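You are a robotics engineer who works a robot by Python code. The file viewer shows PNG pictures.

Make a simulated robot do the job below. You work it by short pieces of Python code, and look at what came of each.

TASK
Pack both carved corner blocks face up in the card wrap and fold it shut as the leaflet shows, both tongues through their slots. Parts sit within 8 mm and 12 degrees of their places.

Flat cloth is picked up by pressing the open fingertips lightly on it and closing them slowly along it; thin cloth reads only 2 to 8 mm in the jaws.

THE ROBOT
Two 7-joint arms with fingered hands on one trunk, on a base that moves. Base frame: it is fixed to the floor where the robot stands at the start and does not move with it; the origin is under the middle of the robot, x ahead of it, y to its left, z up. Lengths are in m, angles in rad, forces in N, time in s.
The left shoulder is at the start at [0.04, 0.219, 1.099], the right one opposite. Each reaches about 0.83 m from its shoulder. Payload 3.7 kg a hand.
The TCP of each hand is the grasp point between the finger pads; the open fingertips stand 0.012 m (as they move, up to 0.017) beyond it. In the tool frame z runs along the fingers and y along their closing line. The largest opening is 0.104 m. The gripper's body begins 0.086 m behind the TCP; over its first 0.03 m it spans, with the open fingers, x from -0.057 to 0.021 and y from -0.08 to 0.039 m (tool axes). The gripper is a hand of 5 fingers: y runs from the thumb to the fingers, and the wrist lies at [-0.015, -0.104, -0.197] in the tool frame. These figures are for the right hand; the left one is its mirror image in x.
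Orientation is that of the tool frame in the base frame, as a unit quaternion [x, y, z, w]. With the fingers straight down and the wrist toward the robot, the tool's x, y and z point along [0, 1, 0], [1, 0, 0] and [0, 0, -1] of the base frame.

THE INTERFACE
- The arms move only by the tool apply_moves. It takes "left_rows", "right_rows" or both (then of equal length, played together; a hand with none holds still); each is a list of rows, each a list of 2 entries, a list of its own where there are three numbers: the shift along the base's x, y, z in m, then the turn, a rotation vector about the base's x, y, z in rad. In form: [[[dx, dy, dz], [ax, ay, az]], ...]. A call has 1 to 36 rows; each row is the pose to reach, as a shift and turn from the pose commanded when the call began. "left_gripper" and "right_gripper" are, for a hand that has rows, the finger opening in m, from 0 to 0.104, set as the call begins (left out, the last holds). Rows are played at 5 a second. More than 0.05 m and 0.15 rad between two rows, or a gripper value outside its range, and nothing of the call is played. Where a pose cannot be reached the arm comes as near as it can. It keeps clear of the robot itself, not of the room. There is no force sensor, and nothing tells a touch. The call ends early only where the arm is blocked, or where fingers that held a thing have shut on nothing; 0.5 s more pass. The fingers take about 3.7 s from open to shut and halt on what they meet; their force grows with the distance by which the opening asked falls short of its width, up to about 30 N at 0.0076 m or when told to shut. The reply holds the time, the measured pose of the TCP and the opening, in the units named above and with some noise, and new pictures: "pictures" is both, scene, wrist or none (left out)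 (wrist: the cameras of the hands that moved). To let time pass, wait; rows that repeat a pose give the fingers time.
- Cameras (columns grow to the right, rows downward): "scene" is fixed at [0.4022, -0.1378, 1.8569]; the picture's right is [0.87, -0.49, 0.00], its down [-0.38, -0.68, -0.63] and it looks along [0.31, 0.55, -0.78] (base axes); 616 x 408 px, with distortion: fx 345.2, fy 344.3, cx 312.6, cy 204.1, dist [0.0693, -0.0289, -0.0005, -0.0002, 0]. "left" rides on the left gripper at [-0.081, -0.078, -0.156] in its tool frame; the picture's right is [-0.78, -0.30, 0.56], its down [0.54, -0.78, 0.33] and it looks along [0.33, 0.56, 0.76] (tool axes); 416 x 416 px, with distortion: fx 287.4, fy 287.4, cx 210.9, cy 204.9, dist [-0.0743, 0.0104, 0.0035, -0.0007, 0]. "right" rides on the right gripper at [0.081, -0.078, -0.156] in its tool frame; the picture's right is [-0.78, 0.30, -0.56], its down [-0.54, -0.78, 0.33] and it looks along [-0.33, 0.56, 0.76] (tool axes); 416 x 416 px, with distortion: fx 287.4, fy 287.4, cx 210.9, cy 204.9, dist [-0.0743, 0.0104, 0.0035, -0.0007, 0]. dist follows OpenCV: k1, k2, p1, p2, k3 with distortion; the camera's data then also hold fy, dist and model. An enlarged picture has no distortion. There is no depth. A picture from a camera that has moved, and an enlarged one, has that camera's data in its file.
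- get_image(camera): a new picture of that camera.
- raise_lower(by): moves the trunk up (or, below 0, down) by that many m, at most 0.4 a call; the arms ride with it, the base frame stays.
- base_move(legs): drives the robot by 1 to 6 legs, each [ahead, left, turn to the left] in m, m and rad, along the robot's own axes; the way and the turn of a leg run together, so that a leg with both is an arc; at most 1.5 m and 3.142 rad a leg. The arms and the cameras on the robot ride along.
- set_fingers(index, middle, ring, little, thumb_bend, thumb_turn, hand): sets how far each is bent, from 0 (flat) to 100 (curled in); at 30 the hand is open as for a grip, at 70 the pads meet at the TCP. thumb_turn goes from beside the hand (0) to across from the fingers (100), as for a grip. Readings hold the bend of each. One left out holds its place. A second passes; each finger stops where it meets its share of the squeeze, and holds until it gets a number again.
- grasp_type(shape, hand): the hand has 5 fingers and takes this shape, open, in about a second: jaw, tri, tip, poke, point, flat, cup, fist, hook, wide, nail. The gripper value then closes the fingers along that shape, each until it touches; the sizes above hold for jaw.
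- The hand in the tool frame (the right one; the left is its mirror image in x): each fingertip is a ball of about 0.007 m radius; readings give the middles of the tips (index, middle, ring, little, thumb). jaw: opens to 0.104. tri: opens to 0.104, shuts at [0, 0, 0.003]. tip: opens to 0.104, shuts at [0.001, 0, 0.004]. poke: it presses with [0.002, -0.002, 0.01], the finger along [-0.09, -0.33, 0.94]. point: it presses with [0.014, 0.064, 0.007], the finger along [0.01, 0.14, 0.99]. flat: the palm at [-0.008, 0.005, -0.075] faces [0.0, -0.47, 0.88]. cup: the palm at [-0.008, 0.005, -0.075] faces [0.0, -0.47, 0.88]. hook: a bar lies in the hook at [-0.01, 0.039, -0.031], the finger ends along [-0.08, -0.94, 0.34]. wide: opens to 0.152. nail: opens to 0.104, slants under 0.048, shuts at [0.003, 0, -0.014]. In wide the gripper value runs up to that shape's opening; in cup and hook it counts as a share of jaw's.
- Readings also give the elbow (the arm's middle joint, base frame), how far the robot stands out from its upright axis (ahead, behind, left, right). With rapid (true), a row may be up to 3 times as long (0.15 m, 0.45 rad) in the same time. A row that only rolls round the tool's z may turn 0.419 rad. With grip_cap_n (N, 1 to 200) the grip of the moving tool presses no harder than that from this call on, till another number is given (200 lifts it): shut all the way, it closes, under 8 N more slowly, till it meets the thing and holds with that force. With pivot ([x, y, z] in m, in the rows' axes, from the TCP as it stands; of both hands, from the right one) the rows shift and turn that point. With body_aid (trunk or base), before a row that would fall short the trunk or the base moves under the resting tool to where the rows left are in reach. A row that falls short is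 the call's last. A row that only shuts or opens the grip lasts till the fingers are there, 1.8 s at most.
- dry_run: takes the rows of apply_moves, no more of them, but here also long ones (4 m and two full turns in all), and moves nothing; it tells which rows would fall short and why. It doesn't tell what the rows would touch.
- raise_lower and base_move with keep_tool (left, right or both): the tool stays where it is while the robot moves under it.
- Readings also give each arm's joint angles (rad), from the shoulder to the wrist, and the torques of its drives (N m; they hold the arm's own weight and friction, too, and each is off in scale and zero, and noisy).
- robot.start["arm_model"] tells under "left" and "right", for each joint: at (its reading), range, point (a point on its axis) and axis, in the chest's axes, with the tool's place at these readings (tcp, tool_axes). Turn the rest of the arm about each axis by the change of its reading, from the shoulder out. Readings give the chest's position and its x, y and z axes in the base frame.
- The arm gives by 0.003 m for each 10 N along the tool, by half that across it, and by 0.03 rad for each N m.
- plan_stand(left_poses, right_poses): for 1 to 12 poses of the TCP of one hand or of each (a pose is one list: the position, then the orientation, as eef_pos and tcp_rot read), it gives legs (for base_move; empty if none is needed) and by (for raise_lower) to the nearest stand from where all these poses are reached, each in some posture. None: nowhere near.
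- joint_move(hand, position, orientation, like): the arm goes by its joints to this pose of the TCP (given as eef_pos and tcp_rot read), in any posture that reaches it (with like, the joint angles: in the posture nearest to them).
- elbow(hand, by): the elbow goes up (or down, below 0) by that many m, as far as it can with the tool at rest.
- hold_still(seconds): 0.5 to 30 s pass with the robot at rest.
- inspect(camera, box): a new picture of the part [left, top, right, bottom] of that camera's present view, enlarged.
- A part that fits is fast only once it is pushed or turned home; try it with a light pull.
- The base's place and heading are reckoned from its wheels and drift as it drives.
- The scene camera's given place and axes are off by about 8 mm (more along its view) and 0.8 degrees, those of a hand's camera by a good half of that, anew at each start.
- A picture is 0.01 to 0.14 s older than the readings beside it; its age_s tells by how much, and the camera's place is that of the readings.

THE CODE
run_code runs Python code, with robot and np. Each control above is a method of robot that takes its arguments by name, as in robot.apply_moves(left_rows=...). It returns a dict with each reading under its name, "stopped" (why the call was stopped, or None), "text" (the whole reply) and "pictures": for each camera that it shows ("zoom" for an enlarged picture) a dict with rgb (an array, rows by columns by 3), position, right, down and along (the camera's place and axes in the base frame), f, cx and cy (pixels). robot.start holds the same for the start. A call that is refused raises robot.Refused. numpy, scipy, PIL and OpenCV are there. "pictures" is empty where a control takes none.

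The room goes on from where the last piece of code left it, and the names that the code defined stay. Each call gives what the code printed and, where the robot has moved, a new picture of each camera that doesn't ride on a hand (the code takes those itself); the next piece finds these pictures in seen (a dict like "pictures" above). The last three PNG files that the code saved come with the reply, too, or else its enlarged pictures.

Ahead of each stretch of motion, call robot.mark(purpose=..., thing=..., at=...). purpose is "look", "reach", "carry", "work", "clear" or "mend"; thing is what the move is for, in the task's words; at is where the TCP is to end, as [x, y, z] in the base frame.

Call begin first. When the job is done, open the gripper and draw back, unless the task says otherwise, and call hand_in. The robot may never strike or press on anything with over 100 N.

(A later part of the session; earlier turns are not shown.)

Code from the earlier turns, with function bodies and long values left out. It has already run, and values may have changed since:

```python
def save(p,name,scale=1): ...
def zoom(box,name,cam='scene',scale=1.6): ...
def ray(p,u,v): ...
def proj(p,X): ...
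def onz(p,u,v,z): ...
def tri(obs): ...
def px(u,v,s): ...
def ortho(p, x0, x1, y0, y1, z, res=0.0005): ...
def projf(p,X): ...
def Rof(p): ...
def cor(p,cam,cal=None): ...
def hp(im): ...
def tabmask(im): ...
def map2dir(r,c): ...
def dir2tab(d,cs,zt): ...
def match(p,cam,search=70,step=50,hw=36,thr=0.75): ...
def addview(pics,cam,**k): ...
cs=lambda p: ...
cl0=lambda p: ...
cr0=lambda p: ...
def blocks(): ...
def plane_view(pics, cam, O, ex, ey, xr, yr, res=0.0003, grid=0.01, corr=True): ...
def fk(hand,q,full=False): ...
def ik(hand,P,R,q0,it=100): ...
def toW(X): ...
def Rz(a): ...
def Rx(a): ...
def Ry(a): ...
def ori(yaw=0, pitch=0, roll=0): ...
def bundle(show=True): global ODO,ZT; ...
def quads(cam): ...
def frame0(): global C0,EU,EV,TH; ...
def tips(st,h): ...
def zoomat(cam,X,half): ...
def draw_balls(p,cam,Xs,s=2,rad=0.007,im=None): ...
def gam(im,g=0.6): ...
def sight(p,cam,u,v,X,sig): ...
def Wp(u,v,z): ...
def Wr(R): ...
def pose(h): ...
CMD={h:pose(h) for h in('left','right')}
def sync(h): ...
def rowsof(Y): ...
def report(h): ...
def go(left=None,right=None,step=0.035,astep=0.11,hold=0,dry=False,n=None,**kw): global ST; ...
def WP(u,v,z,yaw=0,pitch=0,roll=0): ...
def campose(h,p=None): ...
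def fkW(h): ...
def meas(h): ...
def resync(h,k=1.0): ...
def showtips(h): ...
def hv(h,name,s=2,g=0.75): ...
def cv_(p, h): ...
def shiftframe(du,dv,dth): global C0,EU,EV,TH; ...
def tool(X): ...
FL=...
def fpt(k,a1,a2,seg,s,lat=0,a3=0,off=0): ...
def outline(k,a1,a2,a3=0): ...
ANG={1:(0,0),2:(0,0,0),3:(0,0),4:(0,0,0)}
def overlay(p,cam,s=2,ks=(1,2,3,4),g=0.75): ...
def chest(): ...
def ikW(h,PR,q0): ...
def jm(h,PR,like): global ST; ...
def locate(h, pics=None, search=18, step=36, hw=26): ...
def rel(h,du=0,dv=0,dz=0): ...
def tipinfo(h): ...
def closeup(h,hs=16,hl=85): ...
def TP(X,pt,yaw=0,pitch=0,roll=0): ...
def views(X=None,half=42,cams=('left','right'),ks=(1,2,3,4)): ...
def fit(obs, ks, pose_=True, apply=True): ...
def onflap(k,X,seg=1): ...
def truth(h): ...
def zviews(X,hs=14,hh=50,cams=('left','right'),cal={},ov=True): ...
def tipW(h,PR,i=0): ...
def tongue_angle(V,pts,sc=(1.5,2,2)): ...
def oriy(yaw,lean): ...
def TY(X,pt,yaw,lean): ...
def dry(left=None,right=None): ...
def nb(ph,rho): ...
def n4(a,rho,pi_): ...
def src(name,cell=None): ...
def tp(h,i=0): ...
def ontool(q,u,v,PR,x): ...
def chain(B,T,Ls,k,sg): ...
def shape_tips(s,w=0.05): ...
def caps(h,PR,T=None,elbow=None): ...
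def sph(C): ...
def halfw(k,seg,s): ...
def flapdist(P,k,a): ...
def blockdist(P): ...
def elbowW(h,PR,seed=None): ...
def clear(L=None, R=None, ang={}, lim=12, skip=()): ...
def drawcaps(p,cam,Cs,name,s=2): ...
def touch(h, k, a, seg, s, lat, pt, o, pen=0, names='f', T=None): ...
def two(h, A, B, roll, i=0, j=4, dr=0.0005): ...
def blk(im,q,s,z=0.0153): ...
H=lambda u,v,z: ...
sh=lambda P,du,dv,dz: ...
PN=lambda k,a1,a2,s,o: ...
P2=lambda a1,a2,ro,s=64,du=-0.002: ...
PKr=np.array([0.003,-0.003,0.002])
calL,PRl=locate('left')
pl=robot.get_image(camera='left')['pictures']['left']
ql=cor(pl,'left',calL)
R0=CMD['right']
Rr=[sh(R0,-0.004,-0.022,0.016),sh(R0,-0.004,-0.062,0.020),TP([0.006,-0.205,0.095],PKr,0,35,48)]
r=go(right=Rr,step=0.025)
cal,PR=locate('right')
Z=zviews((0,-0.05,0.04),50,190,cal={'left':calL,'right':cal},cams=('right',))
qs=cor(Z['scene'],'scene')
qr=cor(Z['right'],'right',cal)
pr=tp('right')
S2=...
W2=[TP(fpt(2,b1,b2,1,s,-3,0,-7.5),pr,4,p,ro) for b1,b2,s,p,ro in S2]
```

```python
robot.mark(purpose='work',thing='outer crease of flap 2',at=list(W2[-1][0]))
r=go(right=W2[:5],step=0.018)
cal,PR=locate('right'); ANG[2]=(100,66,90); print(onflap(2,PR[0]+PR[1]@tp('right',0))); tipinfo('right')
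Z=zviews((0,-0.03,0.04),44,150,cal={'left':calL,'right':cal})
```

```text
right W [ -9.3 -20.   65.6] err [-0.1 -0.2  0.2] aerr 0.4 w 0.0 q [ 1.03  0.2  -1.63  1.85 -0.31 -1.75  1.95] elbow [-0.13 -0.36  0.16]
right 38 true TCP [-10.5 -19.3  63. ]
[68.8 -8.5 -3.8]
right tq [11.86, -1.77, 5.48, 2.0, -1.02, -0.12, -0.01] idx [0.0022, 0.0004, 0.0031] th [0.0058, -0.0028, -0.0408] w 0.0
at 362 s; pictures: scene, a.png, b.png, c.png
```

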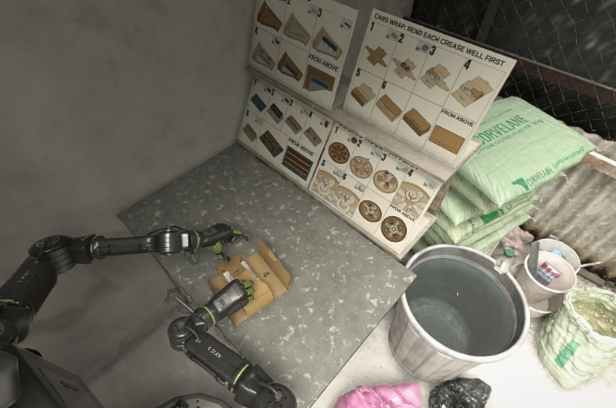

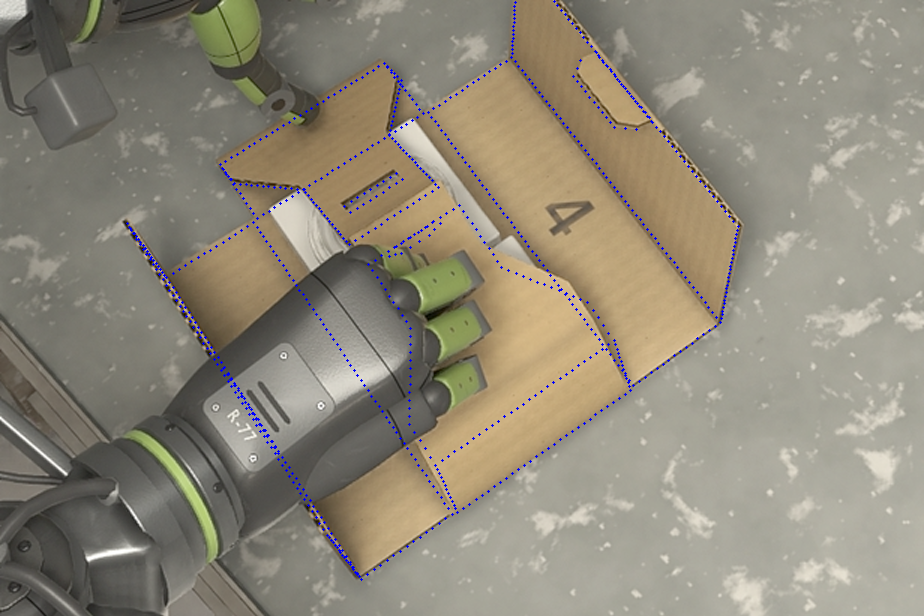

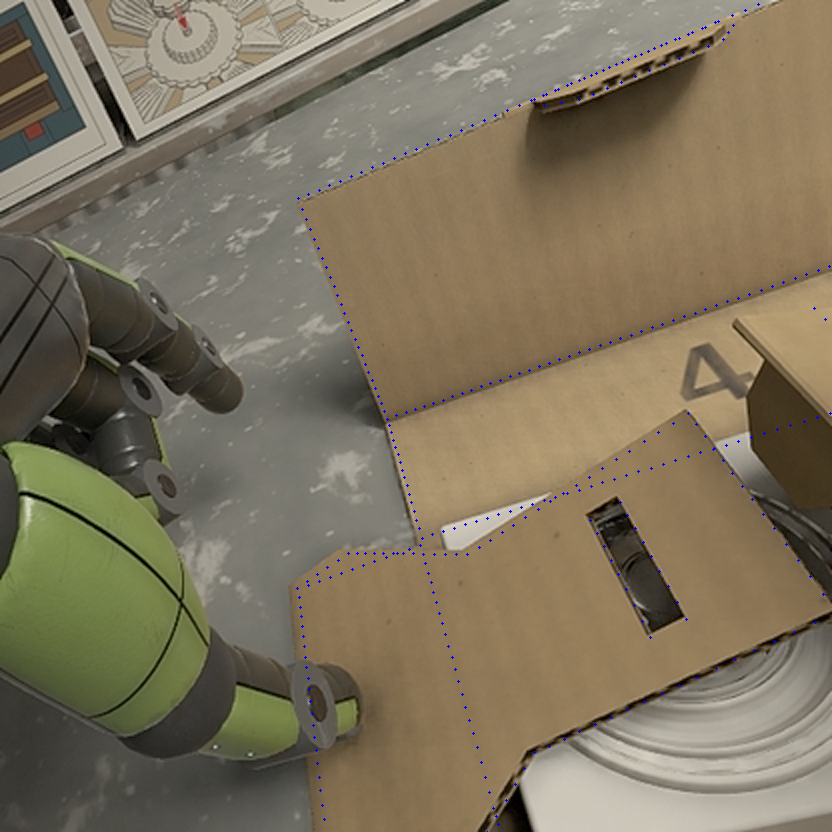

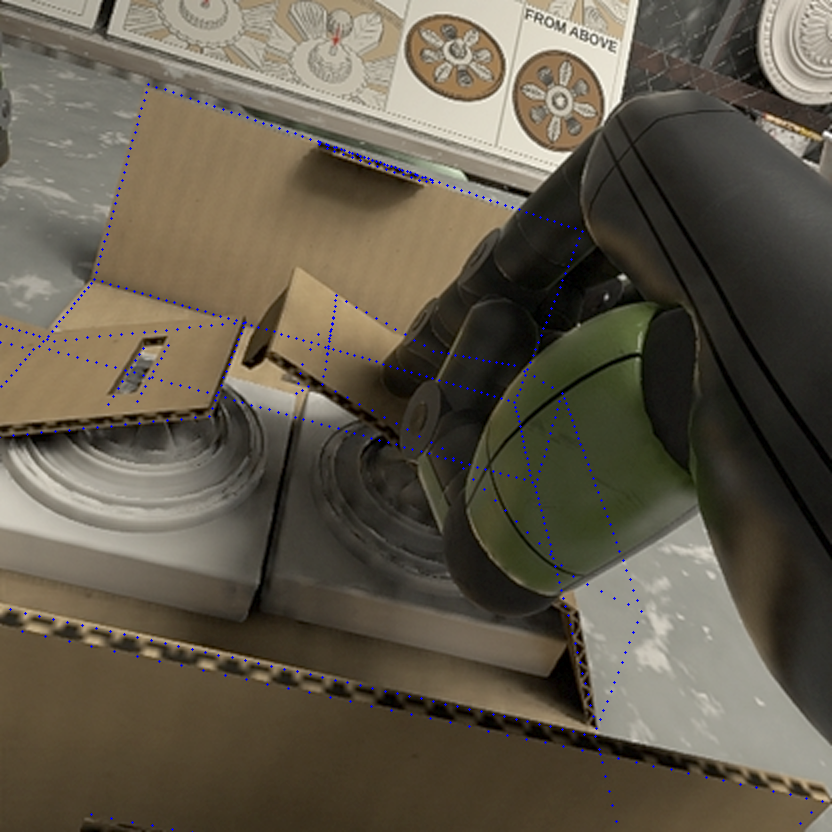

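```python
for n in ['fpt','TP','go','tp','views','zviews','fit','clear','touch','two','locate','truth','onflap','overlay']:
    try:
        print(src(n))
    except Exception as e:
        print(n,'ERR',e)
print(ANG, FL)
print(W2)
```

```text
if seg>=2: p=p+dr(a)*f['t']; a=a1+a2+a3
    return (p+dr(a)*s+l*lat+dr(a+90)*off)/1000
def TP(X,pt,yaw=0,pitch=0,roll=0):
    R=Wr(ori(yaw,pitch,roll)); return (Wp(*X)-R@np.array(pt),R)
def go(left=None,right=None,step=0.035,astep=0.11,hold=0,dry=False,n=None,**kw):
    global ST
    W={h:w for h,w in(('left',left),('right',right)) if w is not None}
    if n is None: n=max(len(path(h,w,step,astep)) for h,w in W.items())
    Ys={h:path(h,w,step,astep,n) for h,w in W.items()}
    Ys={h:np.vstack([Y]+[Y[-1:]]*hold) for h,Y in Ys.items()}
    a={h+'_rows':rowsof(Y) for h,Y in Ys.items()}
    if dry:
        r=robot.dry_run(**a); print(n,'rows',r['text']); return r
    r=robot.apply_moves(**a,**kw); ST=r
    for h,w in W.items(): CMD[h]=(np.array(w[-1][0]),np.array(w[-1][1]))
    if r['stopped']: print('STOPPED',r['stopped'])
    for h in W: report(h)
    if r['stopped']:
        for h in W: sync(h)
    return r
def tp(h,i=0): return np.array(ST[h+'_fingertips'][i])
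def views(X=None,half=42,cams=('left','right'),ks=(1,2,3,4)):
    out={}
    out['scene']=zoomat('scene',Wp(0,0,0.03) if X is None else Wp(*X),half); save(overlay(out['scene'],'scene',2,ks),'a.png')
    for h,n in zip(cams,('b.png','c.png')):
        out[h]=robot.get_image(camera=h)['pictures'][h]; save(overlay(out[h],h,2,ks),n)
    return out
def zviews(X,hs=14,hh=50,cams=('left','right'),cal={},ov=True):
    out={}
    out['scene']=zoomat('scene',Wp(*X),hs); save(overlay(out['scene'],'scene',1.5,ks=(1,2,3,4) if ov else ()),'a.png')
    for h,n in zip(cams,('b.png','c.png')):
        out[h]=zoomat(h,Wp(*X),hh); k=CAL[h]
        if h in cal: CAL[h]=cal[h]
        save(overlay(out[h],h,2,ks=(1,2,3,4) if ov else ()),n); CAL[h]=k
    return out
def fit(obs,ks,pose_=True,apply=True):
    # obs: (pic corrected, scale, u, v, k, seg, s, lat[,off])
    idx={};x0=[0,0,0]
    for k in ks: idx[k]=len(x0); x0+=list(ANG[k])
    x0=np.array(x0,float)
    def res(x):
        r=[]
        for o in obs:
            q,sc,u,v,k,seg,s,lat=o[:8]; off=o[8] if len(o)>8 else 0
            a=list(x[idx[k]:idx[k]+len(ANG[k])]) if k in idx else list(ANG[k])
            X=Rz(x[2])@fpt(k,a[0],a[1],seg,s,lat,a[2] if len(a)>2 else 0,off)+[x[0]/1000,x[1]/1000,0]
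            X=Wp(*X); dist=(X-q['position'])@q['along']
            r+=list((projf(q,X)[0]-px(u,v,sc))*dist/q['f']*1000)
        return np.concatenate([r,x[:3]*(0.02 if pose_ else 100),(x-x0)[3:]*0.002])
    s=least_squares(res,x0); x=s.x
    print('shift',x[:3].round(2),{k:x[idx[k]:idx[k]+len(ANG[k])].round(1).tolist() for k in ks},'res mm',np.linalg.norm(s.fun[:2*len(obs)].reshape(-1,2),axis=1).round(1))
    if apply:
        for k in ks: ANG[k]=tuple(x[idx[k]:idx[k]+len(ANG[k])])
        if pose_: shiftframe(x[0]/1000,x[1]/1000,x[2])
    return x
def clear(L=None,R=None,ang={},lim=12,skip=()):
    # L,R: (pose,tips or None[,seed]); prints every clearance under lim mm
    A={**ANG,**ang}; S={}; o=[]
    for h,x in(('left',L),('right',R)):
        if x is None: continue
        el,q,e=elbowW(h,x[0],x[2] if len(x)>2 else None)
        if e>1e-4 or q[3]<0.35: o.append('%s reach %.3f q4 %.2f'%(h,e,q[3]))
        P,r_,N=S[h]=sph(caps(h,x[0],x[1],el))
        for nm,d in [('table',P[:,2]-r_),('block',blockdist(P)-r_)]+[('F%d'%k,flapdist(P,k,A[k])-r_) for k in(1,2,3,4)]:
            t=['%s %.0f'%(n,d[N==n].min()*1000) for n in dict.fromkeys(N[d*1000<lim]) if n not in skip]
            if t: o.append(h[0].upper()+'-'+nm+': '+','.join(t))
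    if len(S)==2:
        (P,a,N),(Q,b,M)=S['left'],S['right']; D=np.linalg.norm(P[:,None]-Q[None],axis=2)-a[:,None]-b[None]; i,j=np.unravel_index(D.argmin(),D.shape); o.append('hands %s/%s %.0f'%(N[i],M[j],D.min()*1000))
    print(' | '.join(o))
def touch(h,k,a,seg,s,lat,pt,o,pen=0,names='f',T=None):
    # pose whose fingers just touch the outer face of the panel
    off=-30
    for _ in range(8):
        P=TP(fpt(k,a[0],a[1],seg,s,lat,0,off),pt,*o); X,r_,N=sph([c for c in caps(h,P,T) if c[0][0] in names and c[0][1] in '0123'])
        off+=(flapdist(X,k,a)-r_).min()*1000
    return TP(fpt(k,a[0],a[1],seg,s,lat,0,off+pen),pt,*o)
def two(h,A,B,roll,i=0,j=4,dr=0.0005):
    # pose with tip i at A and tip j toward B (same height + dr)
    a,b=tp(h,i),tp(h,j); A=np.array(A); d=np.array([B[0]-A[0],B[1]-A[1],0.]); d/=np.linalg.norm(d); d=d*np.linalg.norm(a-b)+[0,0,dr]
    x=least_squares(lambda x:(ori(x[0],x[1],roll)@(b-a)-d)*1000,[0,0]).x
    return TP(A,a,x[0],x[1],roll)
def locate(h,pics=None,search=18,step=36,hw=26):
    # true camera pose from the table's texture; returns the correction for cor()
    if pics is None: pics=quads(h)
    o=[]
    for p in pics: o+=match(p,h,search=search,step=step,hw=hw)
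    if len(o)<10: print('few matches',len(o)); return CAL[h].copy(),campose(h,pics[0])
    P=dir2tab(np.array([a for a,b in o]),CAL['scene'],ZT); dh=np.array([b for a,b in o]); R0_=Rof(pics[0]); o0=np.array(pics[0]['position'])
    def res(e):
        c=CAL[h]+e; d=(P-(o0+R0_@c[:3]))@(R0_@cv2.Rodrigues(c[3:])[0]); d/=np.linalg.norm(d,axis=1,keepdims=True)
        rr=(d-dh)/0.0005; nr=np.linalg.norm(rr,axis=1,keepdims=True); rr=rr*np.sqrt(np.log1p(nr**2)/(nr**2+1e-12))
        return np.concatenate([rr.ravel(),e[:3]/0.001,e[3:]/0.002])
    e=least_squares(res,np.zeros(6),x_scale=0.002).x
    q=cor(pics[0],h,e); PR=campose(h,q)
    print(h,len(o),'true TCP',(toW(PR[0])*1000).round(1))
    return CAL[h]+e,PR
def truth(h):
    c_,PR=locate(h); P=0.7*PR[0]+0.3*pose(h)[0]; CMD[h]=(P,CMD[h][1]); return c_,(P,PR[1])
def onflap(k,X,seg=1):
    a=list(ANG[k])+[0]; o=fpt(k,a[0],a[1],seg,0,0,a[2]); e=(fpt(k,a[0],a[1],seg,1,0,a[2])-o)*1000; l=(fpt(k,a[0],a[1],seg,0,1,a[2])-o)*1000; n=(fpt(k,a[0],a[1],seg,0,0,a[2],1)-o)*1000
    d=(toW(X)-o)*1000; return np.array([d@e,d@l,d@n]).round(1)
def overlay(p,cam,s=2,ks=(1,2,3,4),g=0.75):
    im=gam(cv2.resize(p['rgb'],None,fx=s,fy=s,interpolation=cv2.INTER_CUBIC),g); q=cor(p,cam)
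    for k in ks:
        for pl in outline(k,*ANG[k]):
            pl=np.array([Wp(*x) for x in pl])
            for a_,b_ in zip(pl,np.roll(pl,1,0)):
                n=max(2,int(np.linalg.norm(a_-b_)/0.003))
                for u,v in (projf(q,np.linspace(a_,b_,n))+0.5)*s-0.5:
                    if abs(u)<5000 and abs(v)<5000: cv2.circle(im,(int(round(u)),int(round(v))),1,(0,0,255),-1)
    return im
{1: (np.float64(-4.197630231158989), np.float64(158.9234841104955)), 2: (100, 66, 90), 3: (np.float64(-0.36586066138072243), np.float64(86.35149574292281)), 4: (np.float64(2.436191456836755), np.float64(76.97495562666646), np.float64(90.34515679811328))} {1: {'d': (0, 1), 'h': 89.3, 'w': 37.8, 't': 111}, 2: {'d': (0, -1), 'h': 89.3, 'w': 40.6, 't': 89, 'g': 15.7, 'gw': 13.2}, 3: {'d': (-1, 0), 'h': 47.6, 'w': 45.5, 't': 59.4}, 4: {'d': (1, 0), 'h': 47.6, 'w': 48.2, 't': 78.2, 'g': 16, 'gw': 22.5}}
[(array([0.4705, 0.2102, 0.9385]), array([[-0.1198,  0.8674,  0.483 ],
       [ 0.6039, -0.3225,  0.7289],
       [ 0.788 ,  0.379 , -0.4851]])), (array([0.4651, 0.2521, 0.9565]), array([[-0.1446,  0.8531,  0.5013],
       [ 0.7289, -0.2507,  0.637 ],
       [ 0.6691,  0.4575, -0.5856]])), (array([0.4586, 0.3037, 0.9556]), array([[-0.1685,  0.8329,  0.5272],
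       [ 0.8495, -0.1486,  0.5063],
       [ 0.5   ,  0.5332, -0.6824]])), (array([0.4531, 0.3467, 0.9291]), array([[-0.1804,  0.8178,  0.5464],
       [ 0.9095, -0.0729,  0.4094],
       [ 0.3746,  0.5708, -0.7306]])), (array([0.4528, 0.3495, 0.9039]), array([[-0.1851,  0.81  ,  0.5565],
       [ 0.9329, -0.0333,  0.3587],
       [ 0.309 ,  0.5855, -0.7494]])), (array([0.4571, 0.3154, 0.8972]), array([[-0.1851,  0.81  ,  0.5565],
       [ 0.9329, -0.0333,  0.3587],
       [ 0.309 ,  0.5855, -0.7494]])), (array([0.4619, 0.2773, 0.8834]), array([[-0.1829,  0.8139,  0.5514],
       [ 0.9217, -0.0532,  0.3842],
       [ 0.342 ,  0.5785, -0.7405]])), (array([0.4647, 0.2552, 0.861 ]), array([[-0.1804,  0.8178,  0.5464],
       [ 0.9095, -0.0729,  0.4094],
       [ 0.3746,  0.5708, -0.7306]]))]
at 362 s; pictures: none, as the robot has not moved
```

```python
for n in ['fpt','ori','Wr','WP','TY','rel','sh','path','caps','outline','tipinfo','tipW','shape_tips','blk','zoomat','tri','onz','px','cor']:
    try:
        print(src(n))
    except Exception as e:
        print(n,'ERR',e)
V=views((0,0,0.03),42)
```

```text
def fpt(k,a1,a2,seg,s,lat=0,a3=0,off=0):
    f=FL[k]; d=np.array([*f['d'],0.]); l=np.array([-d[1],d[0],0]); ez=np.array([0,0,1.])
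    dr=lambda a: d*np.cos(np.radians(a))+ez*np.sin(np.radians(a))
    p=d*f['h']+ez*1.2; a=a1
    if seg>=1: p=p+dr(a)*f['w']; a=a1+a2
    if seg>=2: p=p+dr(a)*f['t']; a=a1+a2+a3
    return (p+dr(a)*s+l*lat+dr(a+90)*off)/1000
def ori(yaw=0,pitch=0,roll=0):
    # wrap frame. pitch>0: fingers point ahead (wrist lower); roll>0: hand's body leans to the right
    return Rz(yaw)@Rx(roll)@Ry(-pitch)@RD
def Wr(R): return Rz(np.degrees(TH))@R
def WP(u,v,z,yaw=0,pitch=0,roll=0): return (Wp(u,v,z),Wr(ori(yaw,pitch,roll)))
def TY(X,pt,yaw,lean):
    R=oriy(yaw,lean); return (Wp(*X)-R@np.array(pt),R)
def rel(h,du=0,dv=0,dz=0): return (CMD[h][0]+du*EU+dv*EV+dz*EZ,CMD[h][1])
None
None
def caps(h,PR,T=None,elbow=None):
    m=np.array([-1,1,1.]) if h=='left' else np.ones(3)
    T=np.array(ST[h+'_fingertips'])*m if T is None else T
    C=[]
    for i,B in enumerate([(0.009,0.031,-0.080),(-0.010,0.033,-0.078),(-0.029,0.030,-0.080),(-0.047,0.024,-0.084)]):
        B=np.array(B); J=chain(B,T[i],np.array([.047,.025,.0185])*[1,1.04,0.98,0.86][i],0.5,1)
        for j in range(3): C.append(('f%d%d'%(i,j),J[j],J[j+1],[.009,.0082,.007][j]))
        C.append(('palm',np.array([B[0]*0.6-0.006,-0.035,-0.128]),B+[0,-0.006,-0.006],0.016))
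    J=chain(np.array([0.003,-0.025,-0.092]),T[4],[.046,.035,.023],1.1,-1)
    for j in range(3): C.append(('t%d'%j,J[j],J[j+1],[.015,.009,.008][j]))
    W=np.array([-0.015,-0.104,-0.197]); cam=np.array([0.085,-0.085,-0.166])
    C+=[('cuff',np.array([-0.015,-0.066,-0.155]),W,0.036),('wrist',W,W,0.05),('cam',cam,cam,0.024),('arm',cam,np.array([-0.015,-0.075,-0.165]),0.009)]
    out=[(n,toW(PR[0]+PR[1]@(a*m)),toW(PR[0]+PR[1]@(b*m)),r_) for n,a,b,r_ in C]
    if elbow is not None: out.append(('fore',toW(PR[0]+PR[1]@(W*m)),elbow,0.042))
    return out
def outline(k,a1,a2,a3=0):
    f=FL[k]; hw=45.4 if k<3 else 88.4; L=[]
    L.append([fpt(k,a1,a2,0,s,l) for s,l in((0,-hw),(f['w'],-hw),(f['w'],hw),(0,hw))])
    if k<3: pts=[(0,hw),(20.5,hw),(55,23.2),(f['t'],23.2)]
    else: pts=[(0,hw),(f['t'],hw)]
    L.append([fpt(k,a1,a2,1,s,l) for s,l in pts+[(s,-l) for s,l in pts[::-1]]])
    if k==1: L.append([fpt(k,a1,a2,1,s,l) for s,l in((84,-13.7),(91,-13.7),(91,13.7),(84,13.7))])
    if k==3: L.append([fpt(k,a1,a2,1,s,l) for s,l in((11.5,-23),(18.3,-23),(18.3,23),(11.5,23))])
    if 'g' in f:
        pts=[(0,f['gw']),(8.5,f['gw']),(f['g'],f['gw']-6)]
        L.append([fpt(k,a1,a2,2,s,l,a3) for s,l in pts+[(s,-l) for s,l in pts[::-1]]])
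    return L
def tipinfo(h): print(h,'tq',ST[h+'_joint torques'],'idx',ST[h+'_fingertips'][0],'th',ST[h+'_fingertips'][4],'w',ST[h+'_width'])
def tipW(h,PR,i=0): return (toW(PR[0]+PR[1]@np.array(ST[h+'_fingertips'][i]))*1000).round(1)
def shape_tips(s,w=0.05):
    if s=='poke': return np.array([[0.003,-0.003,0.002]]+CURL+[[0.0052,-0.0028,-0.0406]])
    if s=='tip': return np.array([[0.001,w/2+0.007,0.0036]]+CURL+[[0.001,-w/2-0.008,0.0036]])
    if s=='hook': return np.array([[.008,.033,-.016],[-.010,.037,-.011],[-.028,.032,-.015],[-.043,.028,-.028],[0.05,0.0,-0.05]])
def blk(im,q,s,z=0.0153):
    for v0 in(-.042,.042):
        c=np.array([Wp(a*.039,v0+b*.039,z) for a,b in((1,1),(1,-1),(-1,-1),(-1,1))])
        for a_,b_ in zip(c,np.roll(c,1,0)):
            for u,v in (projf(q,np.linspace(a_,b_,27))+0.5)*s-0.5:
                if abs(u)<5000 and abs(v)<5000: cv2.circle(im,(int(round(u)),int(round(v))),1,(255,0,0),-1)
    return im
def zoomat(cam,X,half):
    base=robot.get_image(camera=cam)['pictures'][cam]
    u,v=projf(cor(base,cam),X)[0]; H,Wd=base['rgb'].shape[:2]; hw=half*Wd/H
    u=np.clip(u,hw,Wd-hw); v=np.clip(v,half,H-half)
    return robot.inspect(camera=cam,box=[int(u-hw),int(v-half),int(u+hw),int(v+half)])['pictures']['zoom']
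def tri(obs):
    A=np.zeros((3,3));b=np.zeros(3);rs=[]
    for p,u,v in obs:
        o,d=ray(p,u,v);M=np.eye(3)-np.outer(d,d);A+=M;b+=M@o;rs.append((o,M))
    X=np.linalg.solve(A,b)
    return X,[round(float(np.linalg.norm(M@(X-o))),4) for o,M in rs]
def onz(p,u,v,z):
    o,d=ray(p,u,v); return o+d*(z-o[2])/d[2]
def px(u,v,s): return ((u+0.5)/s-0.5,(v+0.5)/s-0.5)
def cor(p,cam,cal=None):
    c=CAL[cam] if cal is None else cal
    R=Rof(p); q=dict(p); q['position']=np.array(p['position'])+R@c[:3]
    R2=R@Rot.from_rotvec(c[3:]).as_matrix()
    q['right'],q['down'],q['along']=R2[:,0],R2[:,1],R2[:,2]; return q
at 362 s; pictures: a.png, b.png, c.png
```

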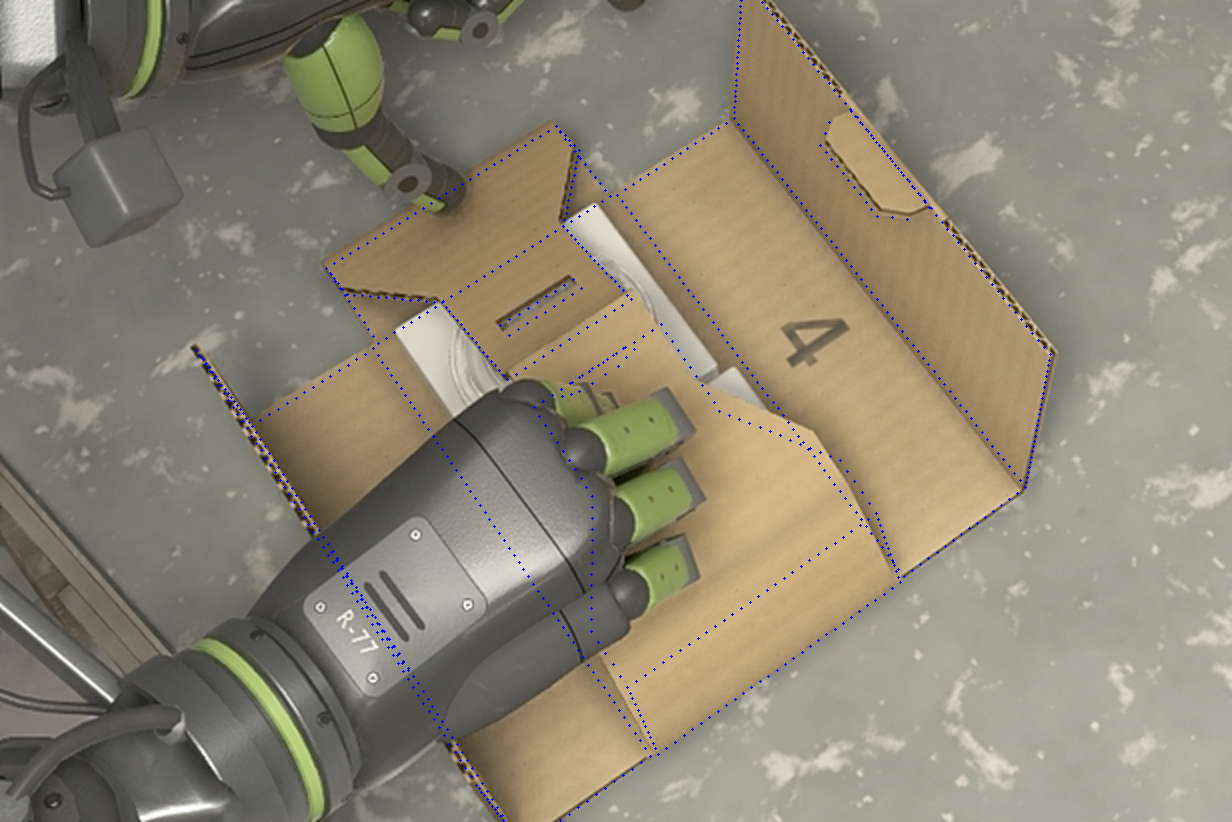

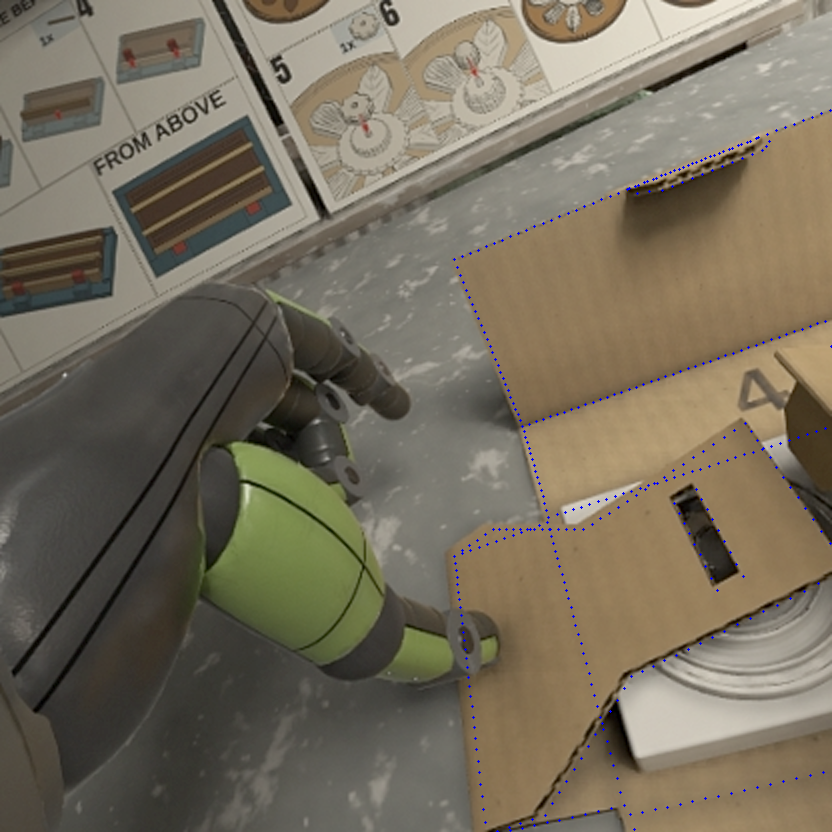

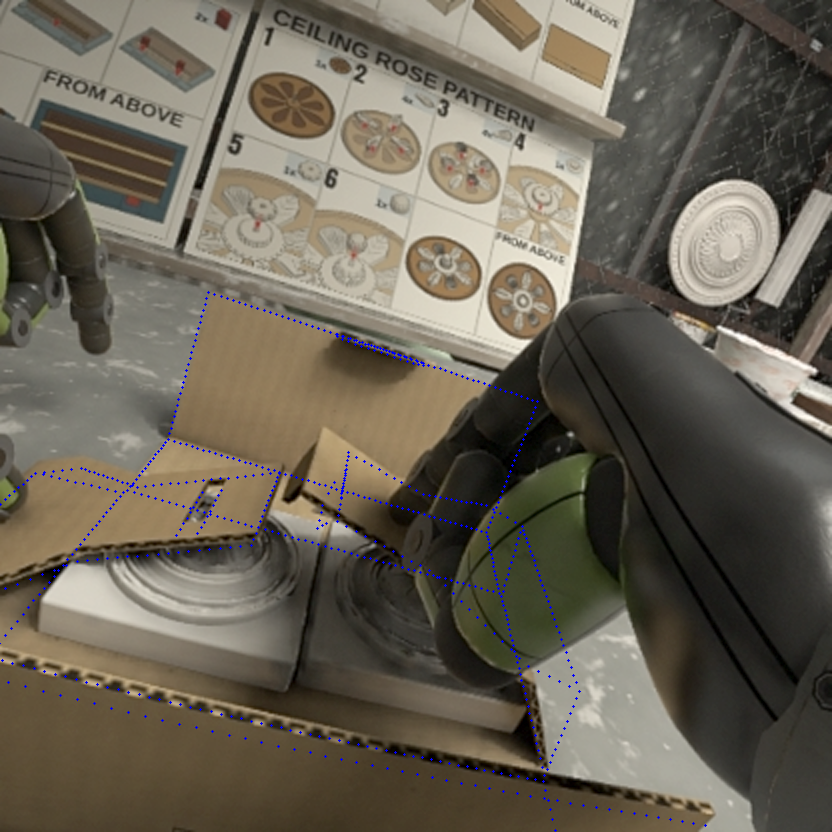

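```python
cl,PL=locate('left'); cr,PRr=locate('right')
qs=cor(V['scene'],'scene'); ql=cor(V['left'],'left',cl); qr=cor(V['right'],'right',cr)
ANG[2]=(114,43,90)
x=fit([(qs,2,627,294,2,1,89,23.2,-1),(ql,2,777,350,2,1,89,23.2,-1),(qr,2,323,429,2,1,89,23.2,-1),(qr,2,300,497,2,1,89,-23.2,-1),(qs,2,815,430,2,1,20.5,45.4,-1),(qs,2,703,382,2,1,55,23.2,-1),(qs,2,902,578,2,0,0,45.4,0),(qs,2,655,752,2,0,0,-45.4,0),(qr,2,546,770,2,0,0,-45.4,0)],[2],pose_=False)
print(tipW('right',PRr), onflap(2,PRr[0]+PRr[1]@tp('right')), tipW('left',PL,4), onflap(1,PL[0]+PL[1]@tp('left',4)))
print((toW(CMD['right'][0]+CMD['right'][1]@pr)*1000).round(1), pr, tp('right'))
for w in W2[4:]: print((toW(w[0]+w[1]@pr)*1000).round(1))
tipinfo('right'); tipinfo('left')
```

```text
left 190 true TCP [ 38.9 123.5  36.4]
right 38 true TCP [-10.5 -19.3  62.9]
shift [-0.  0.  0.] {2: [124.5, 35.7, 90.0]} res mm [3.6 0.8 0.8 1.3 0.2 2.4 1.6 1.  0.8]
[ -8.5 -16.4  61.5] [56.  -8.5 -8.5] [ -1.8 116.7  19.3] [ 18.2   1.8 -14.5]
[ -3.  -18.1  64.9] [0.0011 0.0044 0.0046] [0.0022 0.0004 0.0031]
[ -3.  -18.1  64.9]
[ -3.  -52.5  58.2]
[ -3.  -90.8  44.4]
[  -3.  -113.1   22.1]
right tq [11.86, -1.77, 5.48, 2.0, -1.02, -0.12, -0.01] idx [0.0022, 0.0004, 0.0031] th [0.0058, -0.0028, -0.0408] w 0.0
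left tq [9.27, 2.91, 7.53, 2.53, -0.43, 0.81, 0.1] idx [0.0006, 0.0458, 0.0035] th [-0.0006, -0.0445, 0.0032] w 0.0757
at 362 s; pictures: 1614_zoom.png, 1615_zoom.png, 1616_zoom.png
```

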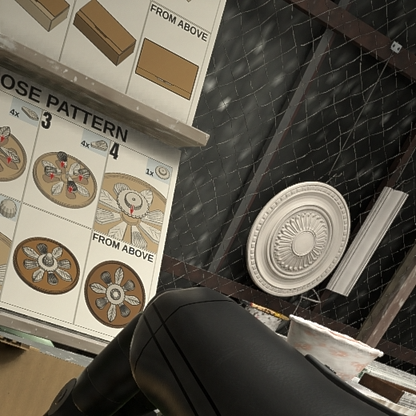

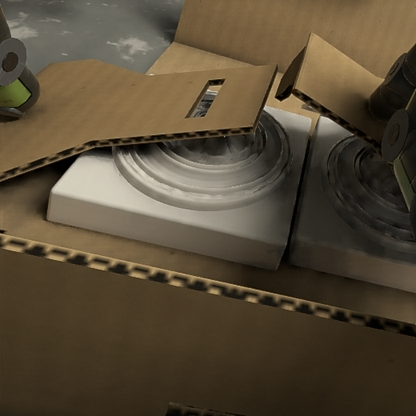

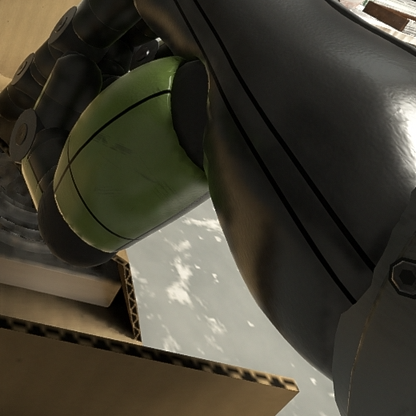

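```python
robot.mark(purpose='work',thing='flap 2 top crease of the card wrap',at=W2[7][0].tolist())
r=go(right=[sh(W2[5],0.002,0,0),sh(W2[6],0.003,0,0)],step=0.007)
V=views((0,-0.03,0.03),46)
tipinfo('right')
```

```text
right W [ -5.3 -93.7  43.7] err [ 1.  -1.  -1.2] aerr 0.4 w 0.0 q [ 1.    0.44 -1.69  2.02 -0.37 -1.7   2.04] elbow [-0.14 -0.44  0.16]
right tq [11.82, -1.82, 5.95, 2.66, -1.13, -0.02, 0.01] idx [0.0023, -0.0002, 0.0018] th [0.0058, -0.0028, -0.0408] w 0.0
at 365 s; pictures: scene, a.png, b.png, c.png
```

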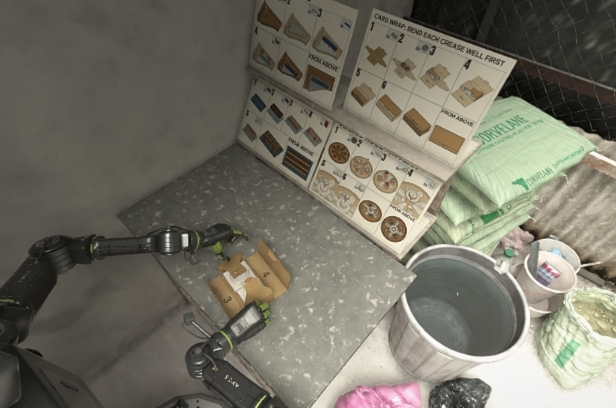

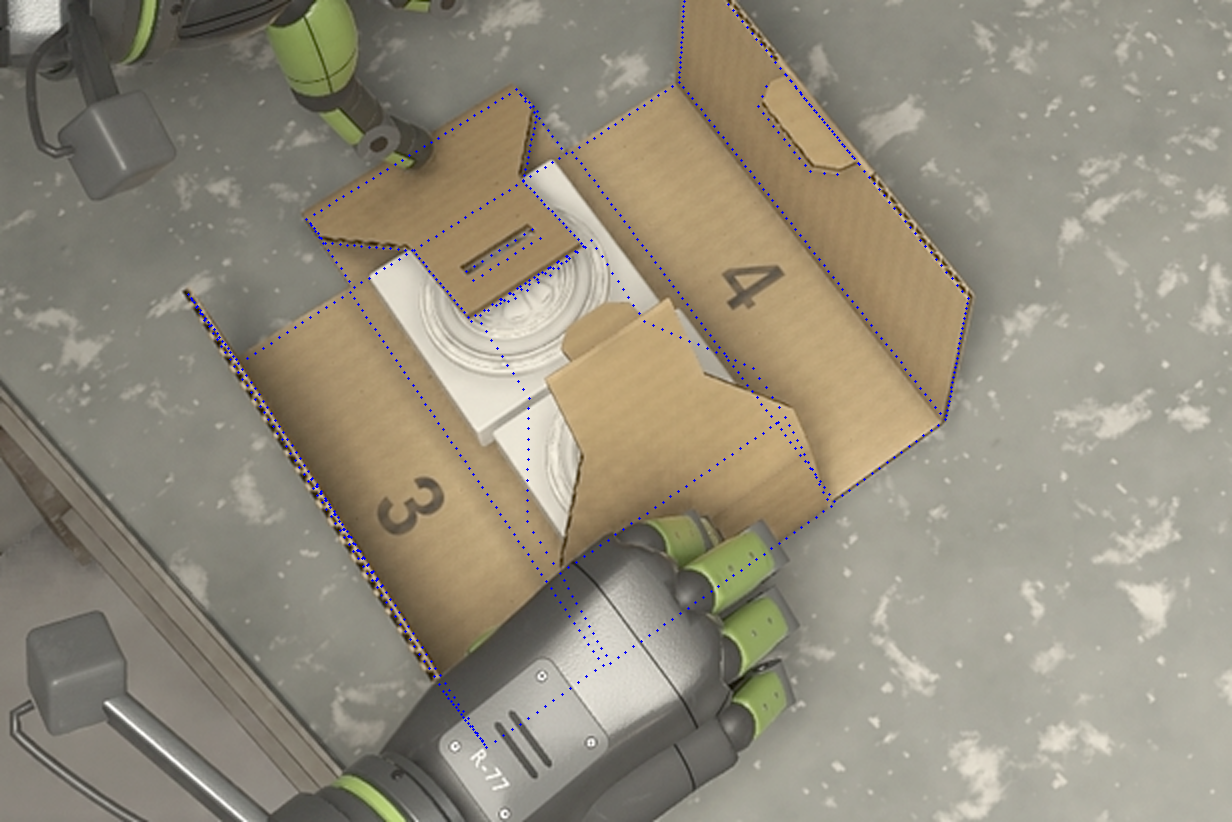

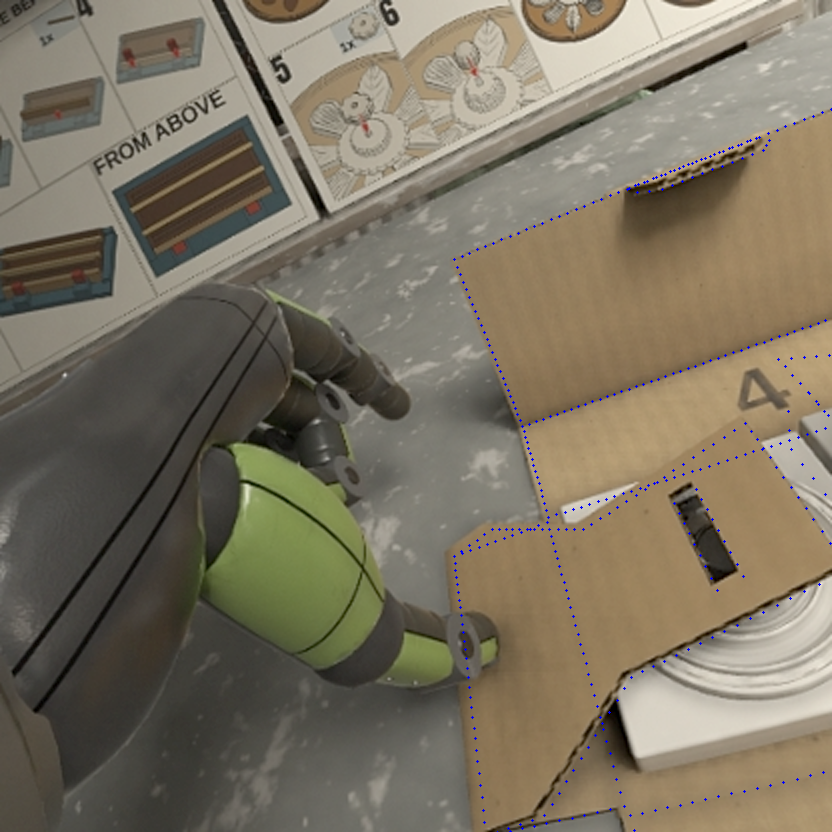

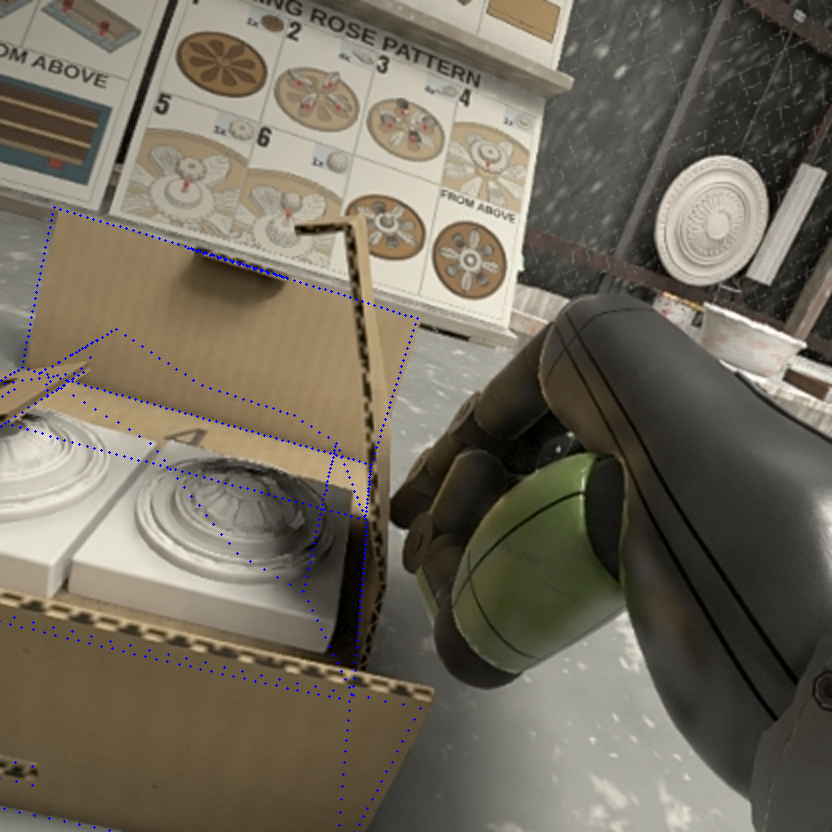

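```python
cr,PRr=locate('right')
qs=cor(V['scene'],'scene'); qr=cor(V['right'],'right',cr)
ANG[2]=(97,17,90)
x=fit([(qs,2,669,298,2,1,89,23.2,0),(qs,2,547,378,2,1,89,-23.2,0),(qs,2,794,408,2,1,20.5,45.4,0),(qs,2,703,373,2,1,55,23.2,0),(qs,2,582,456,2,1,55,-23.2,0),(qs,2,561,565,2,1,20.5,-45.4,0),(qr,2,349,224,2,1,89,-23.2,0),(qs,2,833,501,2,0,0,45.4,0)],[2],pose_=False)
JAW=np.array([[0.006,0.059,0.003],[-0.011,0.059,0.004],[-0.028,0.06,0],[-0.043,0.057,-0.019],[0,-0.06,0.002]]); TJ=JAW[4]
PK=shape_tips('poke'); pk=np.array([0.0023,0,0.0025])
def pin(a1,s,lat,o,pen=0): return TP(fpt(2,a1,0,0,s,lat,0,8.3-pen),TJ,*o)
for oL,oR in [((-15,35,-25),(40,35,25)),((-25,35,-20),(50,35,22))]:
  print(oL,oR)
  for a1,a2,s in [(62,17,55),(42,28,55),(25,50,52),(18,80,42),(20,105,34),(20,122,30),(20,130,30)]:
    L=pin(a1,21,-32,oL); R=touch('right',2,(a1,a2,90),1,s,-5,pk,oR,0,'f',PK)
    print(a1,a2,(toW(R[0]+R[1]@pk)*1000).round(0),end=' ')
    clear((L,JAW),(R,PK),{2:(a1,a2,90),1:(32,79)},9)
```

```text
right 36 true TCP [ -6.3 -93.6  42.2]
shift [-0.  0. -0.] {2: [98.2, 14.8, 90.0]} res mm [1.1 1.  1.2 1.  1.4 0.6 2.6 2. ]
(-15, 35, -25) (40, 35, 25)
62 17 [  -5. -126.   90.] L-block: t2 6 | L-F2: t2 -1 | R-F2: f00 5,f01 0,f02 0,f10 7,f11 8 | hands f00/f10 54
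42 28 [  -5. -148.   77.] L-F2: t2 -1 | R-F2: f00 2,f01 -0,f02 1,f10 4,f11 5 | hands t2/f02 62
25 50 [  -5. -148.   66.] L-F2: t2 -1 | R-F2: f00 2,f01 -0,f02 1,f10 5,f11 6 | hands t2/f02 54
18 80 [  -5. -129.   56.] L-table: t2 8 | L-F2: t2 -1 | R-F2: f01 6,f02 0 | hands t2/f02 37
20 105 [  -5. -114.   48.] L-table: t2 8 | L-F2: t1 7,t2 -1 | R-F2: f02 -0 | hands t2/f02 25
20 122 [  -5. -109.   40.] L-table: t2 8 | L-F2: t1 0,t2 -1 | R-F2: f02 -0 | hands t2/f02 19
20 130 [  -5. -106.   37.] L-table: t2 8 | L-F2: t1 -1,t2 -5 | R-F2: f02 -0 | hands t2/f02 17
(-25, 35, -20) (50, 35, 22)
62 17 [  -5. -127.   89.] L-block: t2 6 | L-F2: t2 -1 | R-F2: f00 4,f01 0,f02 1,f10 2,f11 3 | hands f00/f10 28
42 28 [  -5. -150.   76.] L-F2: t2 -1 | R-F2: f00 2,f01 0,f02 2,f10 0,f11 1 | hands f01/f10 39
25 50 [  -5. -149.   66.] L-F2: t2 -1 | R-F2: f00 1,f01 0,f02 1,f10 0,f11 1 | hands f01/f10 34
18 80 [  -5. -129.   56.] L-table: t2 8 | L-F2: t2 -1 | R-F2: f01 4,f02 -0 | hands f01/f10 19
20 105 [  -5. -114.   47.] L-table: t2 8 | L-F2: t0 6,t1 7,t2 -1 | R-F2: f02 -0 | hands f01/f10 17
20 122 [  -5. -109.   40.] L-table: t2 8 | L-F2: t1 -0,t2 -1 | R-F2: f02 -0 | hands t2/f02 18
20 130 [  -5. -106.   37.] L-table: t2 8 | L-F2: t1 -2,t2 -5 | R-F2: f02 -0 | hands t2/f02 16
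at 365 s; pictures: 1624_zoom.png, 1625_zoom.png, 1626_zoom.png
```

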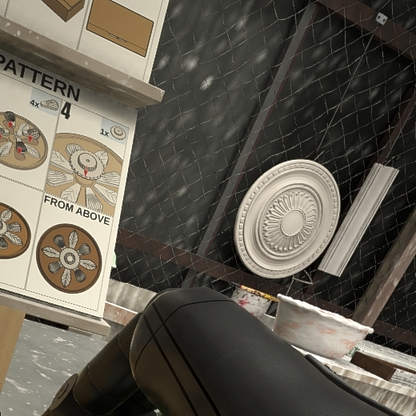

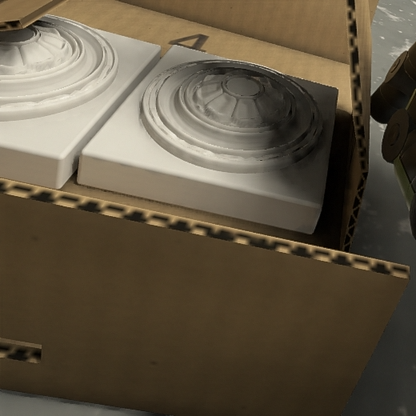

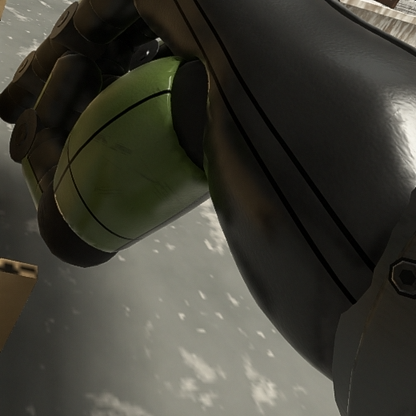

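```python
for oL in [(-10,45,-30),(0,48,-32),(-10,50,-22),(5,45,-38)]:
  print(oL)
  for a1,a2,s,oR in [(62,15,50,(22,30,36)),(42,28,50,(22,30,38)),(25,52,50,(24,32,36)),(16,82,42,(28,35,32)),(16,108,35,(30,38,28)),(16,125,31,(30,40,25)),(16,133,30,(30,40,25))]:
    L=pin(a1,20,-33,oL); R=touch('right',2,(a1,a2,90),1,s,-5,pk,oR,0,'f',PK)
    print(a1,a2,(toW(R[0]+R[1]@pk)*1000).round(0),end=' ')
    clear((L,JAW),(R,PK),{2:(a1,a2,90),1:(32,79)},14,skip=('f00','f01','f02'))
```

```text
(-10, 45, -30)
62 15 [  -5. -127.   84.] L-table: fore 9 | L-block: t1 14,t2 5 | L-F2: t1 13,t2 -1 | hands t2/f02 60
42 28 [  -5. -144.   73.] L-table: t2 13,fore 7 | L-block: t1 13,t2 9 | L-F2: t2 -1 | R-F2: t1 13,t2 14 | hands t2/f02 58
25 52 [  -5. -145.   65.] L-table: t2 9,fore 5 | L-block: t1 13,t2 12 | L-F2: t2 -1 | hands t2/f02 53
16 82 [  -5. -131.   55.] L-table: t2 7,fore 3 | L-block: t1 13,t2 13 | L-F2: t2 -1 | hands t2/f02 38
16 108 [  -5. -116.   46.] L-table: t2 7,fore 3 | L-block: t1 13,t2 13 | L-F2: t1 11,t2 -1 | hands cam/cam 18
16 125 [  -5. -110.   39.] L-table: t2 7,fore 3 | L-block: t1 13,t2 13 | L-F2: t1 5,t2 -1 | hands cam/cam 6
16 133 [  -5. -107.   36.] L-table: t2 7,fore 3 | L-block: t1 13,t2 13 | L-F2: t1 4,t2 -3 | hands cam/cam 4
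(0, 48, -32)
62 15 [  -5. -127.   84.] L-table: fore -13 | L-block: t2 5 | L-F2: t1 11,t2 -1 | L-F3: t0 11 | hands cam/cam 50
42 28 [  -5. -144.   73.] L-table: t2 13,fore -14 | L-block: t2 10 | L-F2: t1 13,t2 -1 | L-F3: t0 11 | R-F2: t1 13,t2 14 | hands cam/cam 55
25 52 [  -5. -145.   65.] L-table: t2 9,fore -16 | L-block: t2 13 | L-F2: t1 13,t2 -1 | L-F3: palm 12,t0 10 | hands cam/cam 45
16 82 [  -5. -131.   55.] L-table: t2 7,fore -17 | L-F2: t1 13,t2 -1 | L-F3: palm 10,t0 9 | hands cam/cam 23
16 108 [  -5. -116.   46.] L-table: t2 7,fore -17 | L-F2: t1 9,t2 -1 | L-F3: palm 10,t0 9 | hands cam/cam -3
16 125 [  -5. -110.   39.] L-table: t2 7,fore -17 | L-F2: t1 5,t2 -1 | L-F3: palm 10,t0 9 | hands cam/cam -18
16 133 [  -5. -107.   36.] L-table: t2 7,fore -17 | L-F2: t1 4,t2 -3 | L-F3: palm 10,t0 9 | hands cam/cam -20
(-10, 50, -22)
62 15 [  -5. -127.   84.] L-table: fore 2 | L-block: t2 5 | L-F2: t1 12,t2 -1 | L-F3: t0 13 | hands t2/f02 60
42 28 [  -5. -144.   73.] L-table: t2 13,fore 0 | L-block: t2 10 | L-F2: t1 13,t2 -1 | L-F3: t0 13 | R-F2: t1 13,t2 14 | hands t2/f02 58
25 52 [  -5. -145.   65.] L-table: t2 9,fore -2 | L-block: t2 13 | L-F2: t1 14,t2 -1 | L-F3: t0 12 | hands t2/f02 53
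16 82 [  -5. -131.   55.] L-table: t2 7,fore -3 | L-F2: t1 13,t2 -1 | L-F3: t0 12 | hands cam/cam 32
16 108 [  -5. -116.   46.] L-table: t2 7,fore -3 | L-F2: t1 10,t2 -1 | L-F3: t0 12 | hands cam/cam 6
16 125 [  -5. -110.   39.] L-table: t2 7,fore -3 | L-F2: t1 5,t2 -1 | L-F3: t0 12 | hands cam/cam -12
16 133 [  -5. -107.   36.] L-table: t2 7,fore -3 | L-F2: t1 4,t2 -3 | L-F3: t0 12 | hands cam/cam -16
(5, 45, -38)
62 15 [  -5. -127.   84.] L-table: fore -18 | L-block: t2 5 | L-F2: t1 11,t2 -1 | L-F3: palm 11,t0 11 | hands cam/cam 49
42 28 [  -5. -144.   73.] L-table: t2 13,fore -19 | L-block: t2 10 | L-F2: t1 13,t2 -1 | L-F3: palm 9,t0 10 | R-F2: t1 13,t2 14 | hands cam/cam 55
25 52 [  -5. -145.   65.] L-table: t2 9,fore -20 | L-block: t2 13 | L-F2: t1 13,t2 -1 | L-F3: palm 5,t0 9 | hands cam/cam 46
16 82 [  -5. -131.   55.] L-table: t2 7,fore -21 | L-F2: t1 13,t2 -1 | L-F3: palm 3,t0 9 | hands cam/cam 24
16 108 [  -5. -116.   46.] L-table: t2 7,fore -21 | L-F2: t1 10,t2 -1 | L-F3: palm 3,t0 9 | hands cam/cam 1
16 125 [  -5. -110.   39.] L-table: t2 7,fore -21 | L-F2: t1 5,t2 -1 | L-F3: palm 3,t0 9 | hands cam/cam -11
16 133 [  -5. -107.   36.] L-table: t2 7,fore -21 | L-F2: t1 4,t2 -3 | L-F3: palm 3,t0 9 | hands cam/cam -12
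at 365 s; pictures: none, as the robot has not moved
```

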